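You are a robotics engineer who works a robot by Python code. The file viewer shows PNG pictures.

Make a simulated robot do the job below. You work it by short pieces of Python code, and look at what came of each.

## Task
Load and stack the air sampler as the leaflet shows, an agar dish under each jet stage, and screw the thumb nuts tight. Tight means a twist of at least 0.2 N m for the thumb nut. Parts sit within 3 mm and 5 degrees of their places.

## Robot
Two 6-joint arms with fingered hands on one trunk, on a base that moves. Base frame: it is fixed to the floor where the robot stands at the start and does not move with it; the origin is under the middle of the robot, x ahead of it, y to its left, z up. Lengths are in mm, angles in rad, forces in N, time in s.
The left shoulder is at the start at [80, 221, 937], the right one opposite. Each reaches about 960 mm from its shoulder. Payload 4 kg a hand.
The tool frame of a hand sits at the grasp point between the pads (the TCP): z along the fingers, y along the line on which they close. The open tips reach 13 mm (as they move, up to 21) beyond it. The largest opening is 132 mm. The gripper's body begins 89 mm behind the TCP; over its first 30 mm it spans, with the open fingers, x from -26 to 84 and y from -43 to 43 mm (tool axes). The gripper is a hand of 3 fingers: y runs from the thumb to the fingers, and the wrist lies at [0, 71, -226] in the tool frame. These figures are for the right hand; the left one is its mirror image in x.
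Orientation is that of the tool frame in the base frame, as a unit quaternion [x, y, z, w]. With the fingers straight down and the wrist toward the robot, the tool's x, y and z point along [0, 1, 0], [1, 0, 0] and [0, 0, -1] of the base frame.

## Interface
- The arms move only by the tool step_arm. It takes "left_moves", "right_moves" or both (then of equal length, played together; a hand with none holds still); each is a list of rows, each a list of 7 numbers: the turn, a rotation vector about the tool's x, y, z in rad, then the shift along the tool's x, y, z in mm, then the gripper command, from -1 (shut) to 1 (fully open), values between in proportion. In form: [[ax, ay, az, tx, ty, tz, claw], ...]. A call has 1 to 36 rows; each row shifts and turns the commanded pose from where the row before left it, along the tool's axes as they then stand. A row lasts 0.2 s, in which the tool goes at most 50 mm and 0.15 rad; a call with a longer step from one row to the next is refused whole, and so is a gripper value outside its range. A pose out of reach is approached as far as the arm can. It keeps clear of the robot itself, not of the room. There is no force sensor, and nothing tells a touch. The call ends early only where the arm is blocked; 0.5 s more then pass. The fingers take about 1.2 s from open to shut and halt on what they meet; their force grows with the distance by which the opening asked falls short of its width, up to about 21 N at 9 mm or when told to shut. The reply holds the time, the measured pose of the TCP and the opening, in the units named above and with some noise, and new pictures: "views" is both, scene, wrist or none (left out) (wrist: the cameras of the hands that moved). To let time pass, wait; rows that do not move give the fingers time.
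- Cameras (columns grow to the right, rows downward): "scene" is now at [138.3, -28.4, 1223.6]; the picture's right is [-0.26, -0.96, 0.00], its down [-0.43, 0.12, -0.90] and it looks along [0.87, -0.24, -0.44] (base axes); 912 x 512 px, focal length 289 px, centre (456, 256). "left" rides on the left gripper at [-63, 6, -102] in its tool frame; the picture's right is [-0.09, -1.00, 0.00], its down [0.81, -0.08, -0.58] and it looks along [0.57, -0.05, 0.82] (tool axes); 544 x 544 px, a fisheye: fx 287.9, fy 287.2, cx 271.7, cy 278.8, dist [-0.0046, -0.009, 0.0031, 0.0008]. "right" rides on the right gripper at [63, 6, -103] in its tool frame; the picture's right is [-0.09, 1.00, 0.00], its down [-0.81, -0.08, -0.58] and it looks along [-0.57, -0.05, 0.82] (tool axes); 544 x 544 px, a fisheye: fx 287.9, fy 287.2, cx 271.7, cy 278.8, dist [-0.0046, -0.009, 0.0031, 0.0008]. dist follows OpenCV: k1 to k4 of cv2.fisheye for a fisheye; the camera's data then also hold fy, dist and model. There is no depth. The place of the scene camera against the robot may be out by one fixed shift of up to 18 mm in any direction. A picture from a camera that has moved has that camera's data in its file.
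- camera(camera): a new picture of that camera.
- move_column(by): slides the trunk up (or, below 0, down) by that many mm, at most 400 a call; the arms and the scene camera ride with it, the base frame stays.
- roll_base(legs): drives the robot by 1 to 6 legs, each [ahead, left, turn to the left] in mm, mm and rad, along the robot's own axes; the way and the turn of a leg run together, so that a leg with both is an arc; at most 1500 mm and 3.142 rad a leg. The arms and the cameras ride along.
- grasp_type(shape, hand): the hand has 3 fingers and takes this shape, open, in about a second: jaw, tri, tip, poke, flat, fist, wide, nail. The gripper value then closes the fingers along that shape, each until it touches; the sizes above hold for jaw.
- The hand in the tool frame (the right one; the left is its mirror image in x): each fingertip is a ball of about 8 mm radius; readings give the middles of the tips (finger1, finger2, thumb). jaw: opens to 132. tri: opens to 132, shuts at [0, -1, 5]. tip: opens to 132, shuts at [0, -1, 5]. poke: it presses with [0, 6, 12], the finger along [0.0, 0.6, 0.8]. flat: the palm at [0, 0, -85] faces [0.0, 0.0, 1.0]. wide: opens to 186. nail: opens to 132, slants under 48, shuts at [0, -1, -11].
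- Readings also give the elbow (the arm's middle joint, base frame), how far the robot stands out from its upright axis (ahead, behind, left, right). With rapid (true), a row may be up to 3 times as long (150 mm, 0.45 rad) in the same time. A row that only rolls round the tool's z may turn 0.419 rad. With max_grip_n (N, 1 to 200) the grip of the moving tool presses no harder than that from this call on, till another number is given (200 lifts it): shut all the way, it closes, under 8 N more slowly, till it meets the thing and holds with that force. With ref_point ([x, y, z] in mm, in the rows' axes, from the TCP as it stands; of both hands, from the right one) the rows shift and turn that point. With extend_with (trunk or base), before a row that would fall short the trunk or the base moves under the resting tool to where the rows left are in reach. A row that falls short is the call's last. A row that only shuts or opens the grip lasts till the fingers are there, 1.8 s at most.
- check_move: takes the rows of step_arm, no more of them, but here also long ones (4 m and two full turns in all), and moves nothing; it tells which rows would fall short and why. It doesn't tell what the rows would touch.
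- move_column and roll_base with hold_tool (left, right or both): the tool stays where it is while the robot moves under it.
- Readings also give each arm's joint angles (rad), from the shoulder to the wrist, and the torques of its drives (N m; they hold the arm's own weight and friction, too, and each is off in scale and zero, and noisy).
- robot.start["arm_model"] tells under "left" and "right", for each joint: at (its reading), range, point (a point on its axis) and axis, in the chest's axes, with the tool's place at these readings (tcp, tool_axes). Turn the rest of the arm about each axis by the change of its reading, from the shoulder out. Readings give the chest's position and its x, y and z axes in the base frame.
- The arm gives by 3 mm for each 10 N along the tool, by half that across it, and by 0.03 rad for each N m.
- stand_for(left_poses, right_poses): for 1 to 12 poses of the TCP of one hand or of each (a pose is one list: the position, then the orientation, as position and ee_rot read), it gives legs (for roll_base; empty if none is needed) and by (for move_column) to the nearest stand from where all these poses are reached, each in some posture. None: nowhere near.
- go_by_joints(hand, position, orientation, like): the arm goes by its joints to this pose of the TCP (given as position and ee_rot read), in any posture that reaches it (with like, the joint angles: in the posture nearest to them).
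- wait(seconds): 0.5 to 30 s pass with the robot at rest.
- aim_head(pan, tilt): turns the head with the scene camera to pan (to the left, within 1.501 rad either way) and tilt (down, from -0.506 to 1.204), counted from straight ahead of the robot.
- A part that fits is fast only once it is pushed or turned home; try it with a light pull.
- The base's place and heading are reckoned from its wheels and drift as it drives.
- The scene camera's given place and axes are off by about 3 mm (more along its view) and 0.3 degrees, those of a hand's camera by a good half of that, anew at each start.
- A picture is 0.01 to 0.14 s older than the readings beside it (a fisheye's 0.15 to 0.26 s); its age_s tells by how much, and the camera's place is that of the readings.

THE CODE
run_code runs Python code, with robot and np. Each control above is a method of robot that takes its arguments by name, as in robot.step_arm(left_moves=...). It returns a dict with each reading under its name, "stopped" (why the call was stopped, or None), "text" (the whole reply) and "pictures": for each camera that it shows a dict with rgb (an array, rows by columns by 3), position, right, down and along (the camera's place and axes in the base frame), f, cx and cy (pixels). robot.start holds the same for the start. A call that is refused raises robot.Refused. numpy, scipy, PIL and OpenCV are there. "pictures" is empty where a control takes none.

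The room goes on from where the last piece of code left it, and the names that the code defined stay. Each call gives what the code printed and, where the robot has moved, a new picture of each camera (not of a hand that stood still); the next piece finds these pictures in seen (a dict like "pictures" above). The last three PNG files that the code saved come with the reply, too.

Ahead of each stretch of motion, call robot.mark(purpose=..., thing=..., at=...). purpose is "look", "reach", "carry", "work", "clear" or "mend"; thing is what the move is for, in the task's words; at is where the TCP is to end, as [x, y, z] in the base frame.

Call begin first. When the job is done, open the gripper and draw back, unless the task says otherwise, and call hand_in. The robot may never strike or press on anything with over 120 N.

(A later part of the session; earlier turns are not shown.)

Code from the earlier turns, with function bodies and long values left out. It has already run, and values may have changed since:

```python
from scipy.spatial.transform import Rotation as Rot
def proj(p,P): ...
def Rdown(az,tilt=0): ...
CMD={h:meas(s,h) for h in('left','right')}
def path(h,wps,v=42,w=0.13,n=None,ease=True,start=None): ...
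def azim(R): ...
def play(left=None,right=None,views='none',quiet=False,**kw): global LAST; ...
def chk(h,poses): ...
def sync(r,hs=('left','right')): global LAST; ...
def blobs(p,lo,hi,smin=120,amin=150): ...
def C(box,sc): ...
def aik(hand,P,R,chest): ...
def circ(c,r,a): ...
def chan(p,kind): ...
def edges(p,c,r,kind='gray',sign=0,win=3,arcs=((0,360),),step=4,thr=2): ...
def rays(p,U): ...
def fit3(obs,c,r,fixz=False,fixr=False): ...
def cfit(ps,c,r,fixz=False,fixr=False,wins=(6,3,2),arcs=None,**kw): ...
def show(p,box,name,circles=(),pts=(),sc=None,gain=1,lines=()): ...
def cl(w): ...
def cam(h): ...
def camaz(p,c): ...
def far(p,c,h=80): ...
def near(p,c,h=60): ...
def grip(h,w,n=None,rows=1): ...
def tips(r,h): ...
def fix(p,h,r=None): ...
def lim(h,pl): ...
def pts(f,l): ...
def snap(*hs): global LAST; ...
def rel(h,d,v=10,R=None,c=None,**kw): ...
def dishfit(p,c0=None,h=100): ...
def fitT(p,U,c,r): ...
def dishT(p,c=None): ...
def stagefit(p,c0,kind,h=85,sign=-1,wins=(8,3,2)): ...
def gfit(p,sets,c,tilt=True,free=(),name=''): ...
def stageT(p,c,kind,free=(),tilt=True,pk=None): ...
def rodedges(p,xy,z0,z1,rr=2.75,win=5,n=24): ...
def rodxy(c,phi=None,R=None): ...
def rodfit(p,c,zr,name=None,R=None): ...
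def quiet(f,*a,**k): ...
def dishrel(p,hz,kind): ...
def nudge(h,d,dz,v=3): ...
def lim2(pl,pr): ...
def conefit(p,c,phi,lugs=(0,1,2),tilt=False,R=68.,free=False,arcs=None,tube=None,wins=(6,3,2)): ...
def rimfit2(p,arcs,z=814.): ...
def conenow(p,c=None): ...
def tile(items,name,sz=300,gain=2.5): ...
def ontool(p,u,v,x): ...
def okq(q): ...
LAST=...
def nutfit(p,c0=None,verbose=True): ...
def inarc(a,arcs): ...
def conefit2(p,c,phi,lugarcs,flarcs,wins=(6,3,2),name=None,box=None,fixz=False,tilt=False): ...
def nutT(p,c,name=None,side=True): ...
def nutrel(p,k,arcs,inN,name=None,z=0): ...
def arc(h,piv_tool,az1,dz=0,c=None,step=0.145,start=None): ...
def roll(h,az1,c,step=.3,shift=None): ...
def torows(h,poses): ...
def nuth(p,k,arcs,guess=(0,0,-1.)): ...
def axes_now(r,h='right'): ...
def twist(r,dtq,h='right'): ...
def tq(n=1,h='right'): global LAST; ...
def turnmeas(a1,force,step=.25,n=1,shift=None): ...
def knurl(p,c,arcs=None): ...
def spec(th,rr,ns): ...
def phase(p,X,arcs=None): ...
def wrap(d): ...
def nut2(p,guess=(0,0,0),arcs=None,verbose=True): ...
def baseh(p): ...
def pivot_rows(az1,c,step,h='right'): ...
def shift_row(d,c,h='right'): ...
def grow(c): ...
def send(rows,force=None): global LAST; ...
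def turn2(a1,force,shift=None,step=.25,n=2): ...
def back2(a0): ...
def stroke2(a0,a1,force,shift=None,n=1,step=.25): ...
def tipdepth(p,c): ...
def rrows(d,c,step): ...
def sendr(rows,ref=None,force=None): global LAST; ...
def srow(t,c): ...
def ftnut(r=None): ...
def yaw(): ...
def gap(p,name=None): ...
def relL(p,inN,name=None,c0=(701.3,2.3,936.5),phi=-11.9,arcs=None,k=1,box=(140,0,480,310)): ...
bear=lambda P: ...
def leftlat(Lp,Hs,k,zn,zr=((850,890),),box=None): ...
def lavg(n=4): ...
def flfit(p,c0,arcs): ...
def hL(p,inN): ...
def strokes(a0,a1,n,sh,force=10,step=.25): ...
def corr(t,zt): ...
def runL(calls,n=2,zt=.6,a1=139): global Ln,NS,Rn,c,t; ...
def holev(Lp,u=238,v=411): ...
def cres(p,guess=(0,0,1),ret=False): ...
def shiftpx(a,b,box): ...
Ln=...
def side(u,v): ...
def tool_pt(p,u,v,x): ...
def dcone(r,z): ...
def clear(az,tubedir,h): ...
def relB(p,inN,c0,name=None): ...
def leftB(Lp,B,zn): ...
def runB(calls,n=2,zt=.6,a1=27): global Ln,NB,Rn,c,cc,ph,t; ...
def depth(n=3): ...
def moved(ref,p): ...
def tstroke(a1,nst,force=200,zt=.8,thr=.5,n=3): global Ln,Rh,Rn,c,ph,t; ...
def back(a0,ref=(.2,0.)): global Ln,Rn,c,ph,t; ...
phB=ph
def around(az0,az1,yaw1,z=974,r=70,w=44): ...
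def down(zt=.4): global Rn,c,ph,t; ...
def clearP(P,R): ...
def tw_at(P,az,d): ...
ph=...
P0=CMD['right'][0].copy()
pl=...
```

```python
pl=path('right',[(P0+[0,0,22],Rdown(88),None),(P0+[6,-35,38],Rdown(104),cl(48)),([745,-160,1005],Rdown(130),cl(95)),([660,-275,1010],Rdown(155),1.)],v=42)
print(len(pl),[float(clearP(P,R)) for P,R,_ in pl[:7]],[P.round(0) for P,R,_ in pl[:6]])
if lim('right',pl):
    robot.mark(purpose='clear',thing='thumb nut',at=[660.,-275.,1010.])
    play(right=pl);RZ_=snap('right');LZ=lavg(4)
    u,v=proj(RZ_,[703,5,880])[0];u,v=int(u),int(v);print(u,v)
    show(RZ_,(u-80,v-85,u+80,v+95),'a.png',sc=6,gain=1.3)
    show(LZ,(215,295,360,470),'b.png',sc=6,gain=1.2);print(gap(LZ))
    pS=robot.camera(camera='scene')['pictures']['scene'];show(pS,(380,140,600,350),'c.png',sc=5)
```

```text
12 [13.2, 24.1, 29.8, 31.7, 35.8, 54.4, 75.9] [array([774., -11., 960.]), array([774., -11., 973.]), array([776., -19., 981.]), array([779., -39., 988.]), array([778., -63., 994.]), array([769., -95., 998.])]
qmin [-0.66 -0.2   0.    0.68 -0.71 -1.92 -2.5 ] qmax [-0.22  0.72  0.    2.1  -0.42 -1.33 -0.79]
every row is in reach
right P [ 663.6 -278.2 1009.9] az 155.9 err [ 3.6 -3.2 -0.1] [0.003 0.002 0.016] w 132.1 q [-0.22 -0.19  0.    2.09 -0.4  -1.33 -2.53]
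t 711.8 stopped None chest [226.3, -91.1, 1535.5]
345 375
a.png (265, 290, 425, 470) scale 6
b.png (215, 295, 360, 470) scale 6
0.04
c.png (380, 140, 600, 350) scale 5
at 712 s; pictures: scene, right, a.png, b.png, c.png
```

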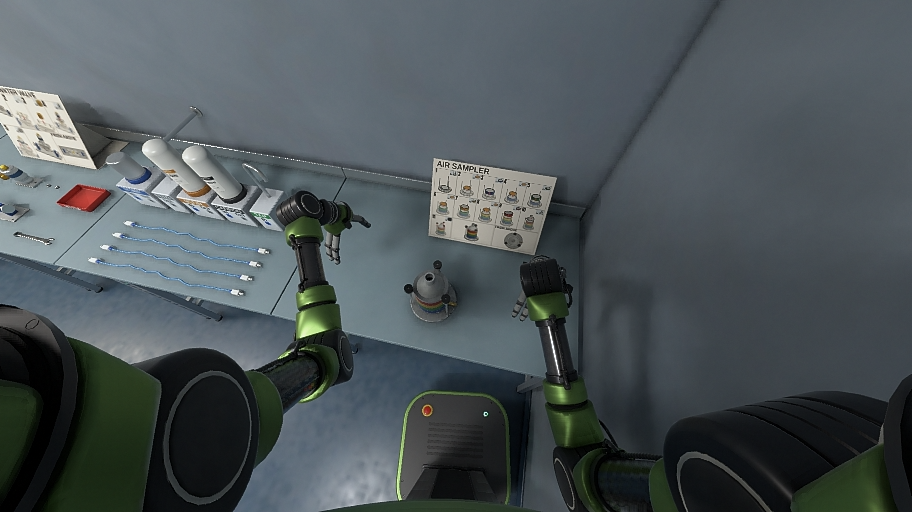

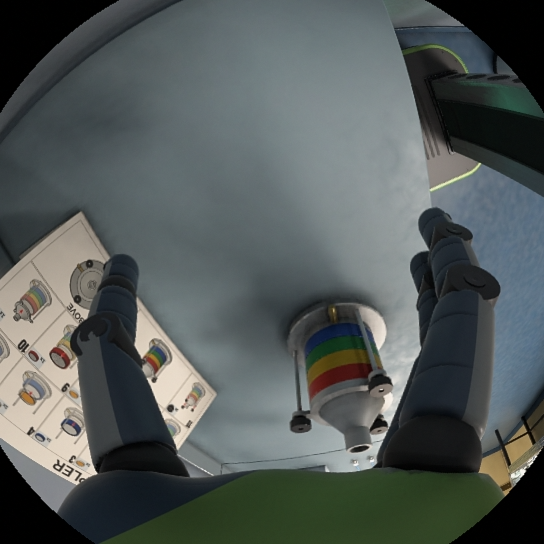

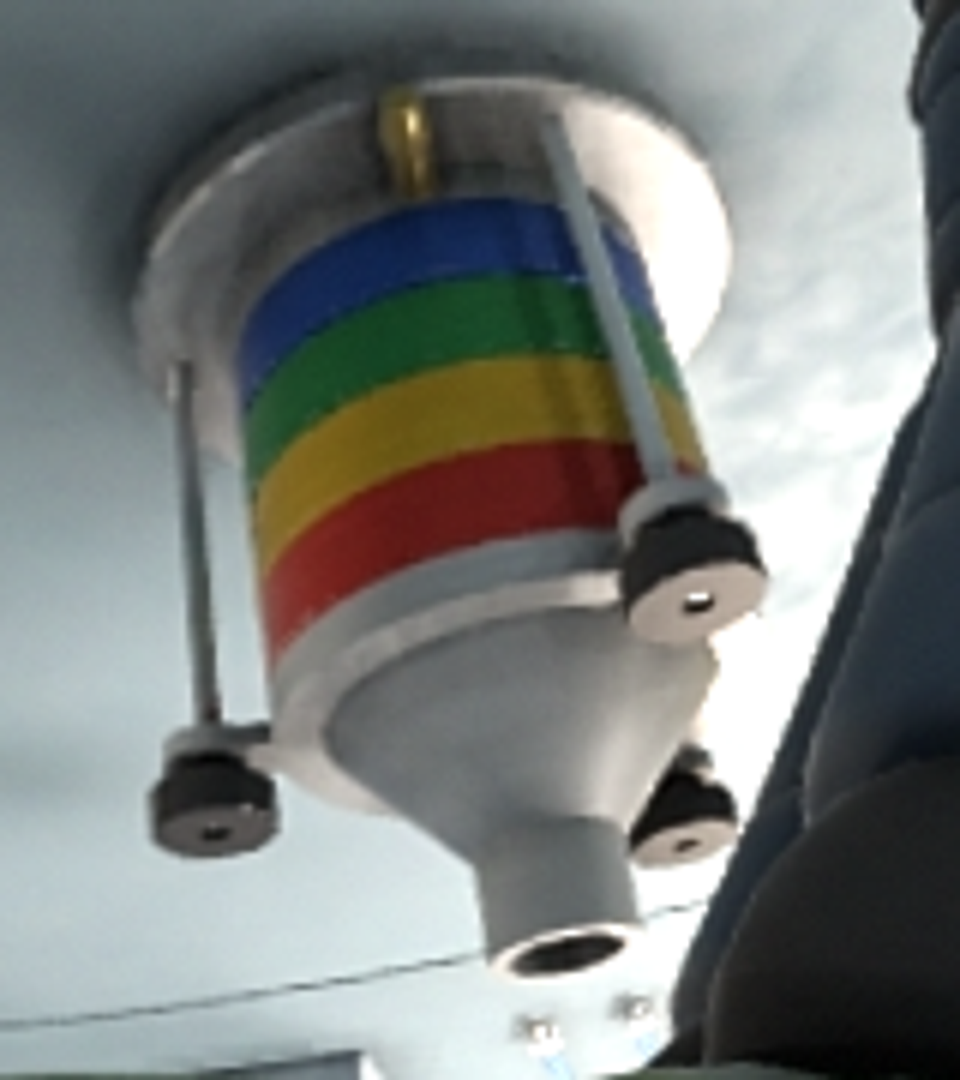

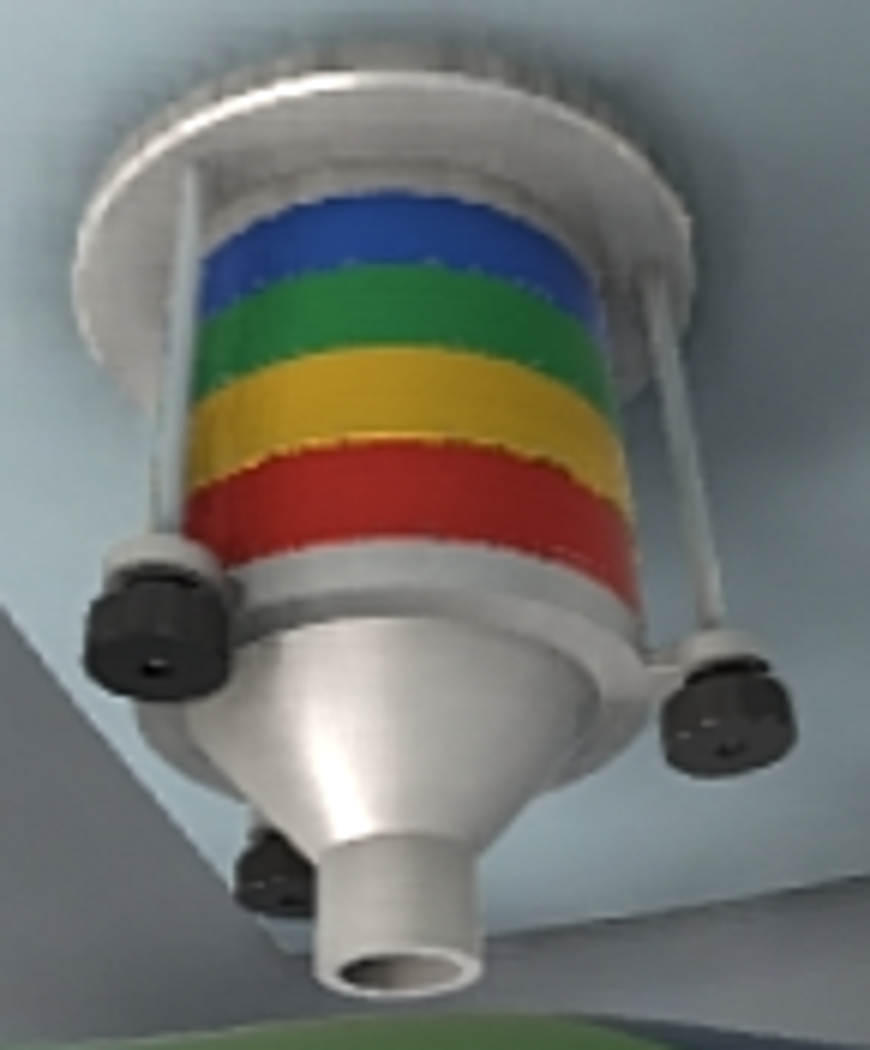

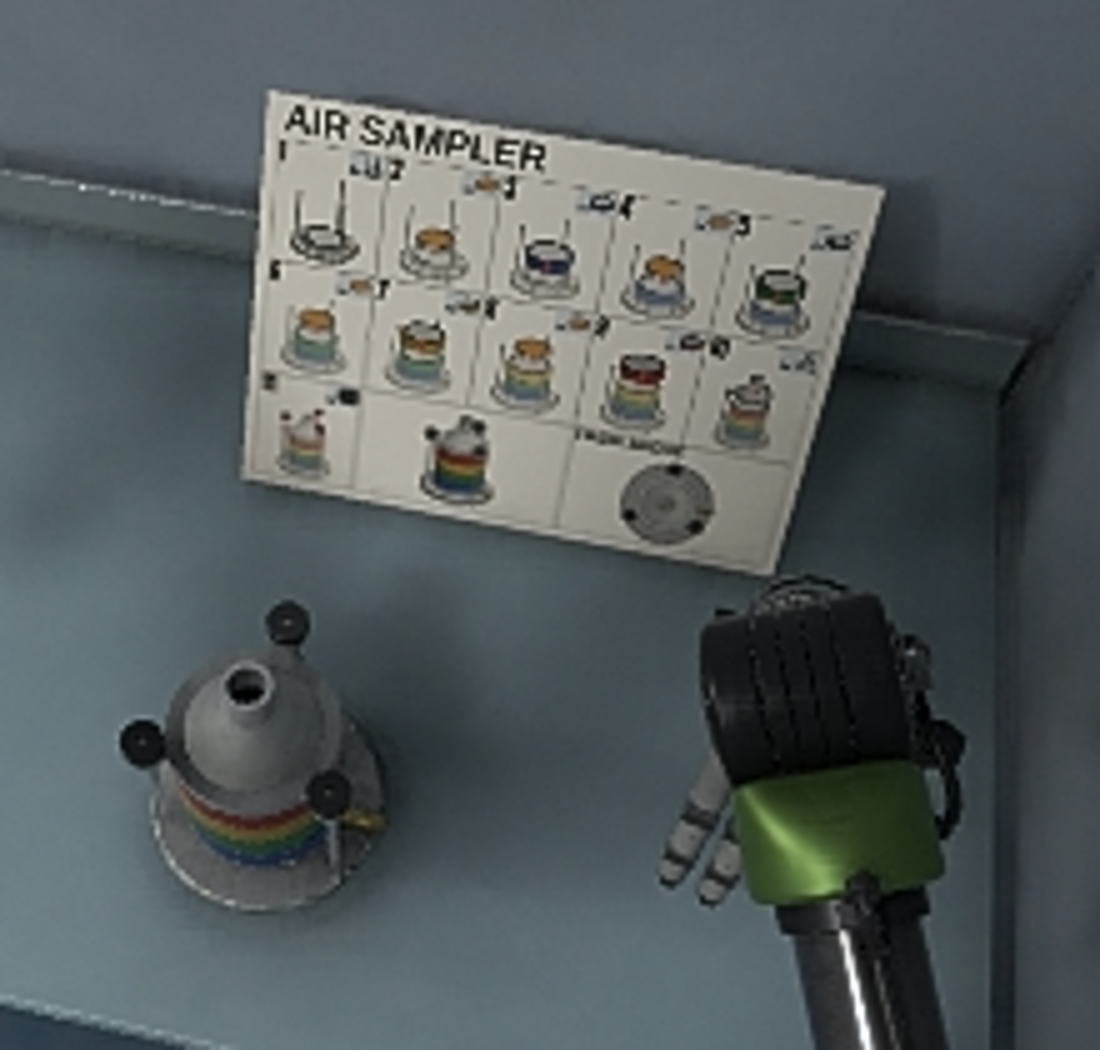

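Request:
hand_in()

```text
Handed in.
```

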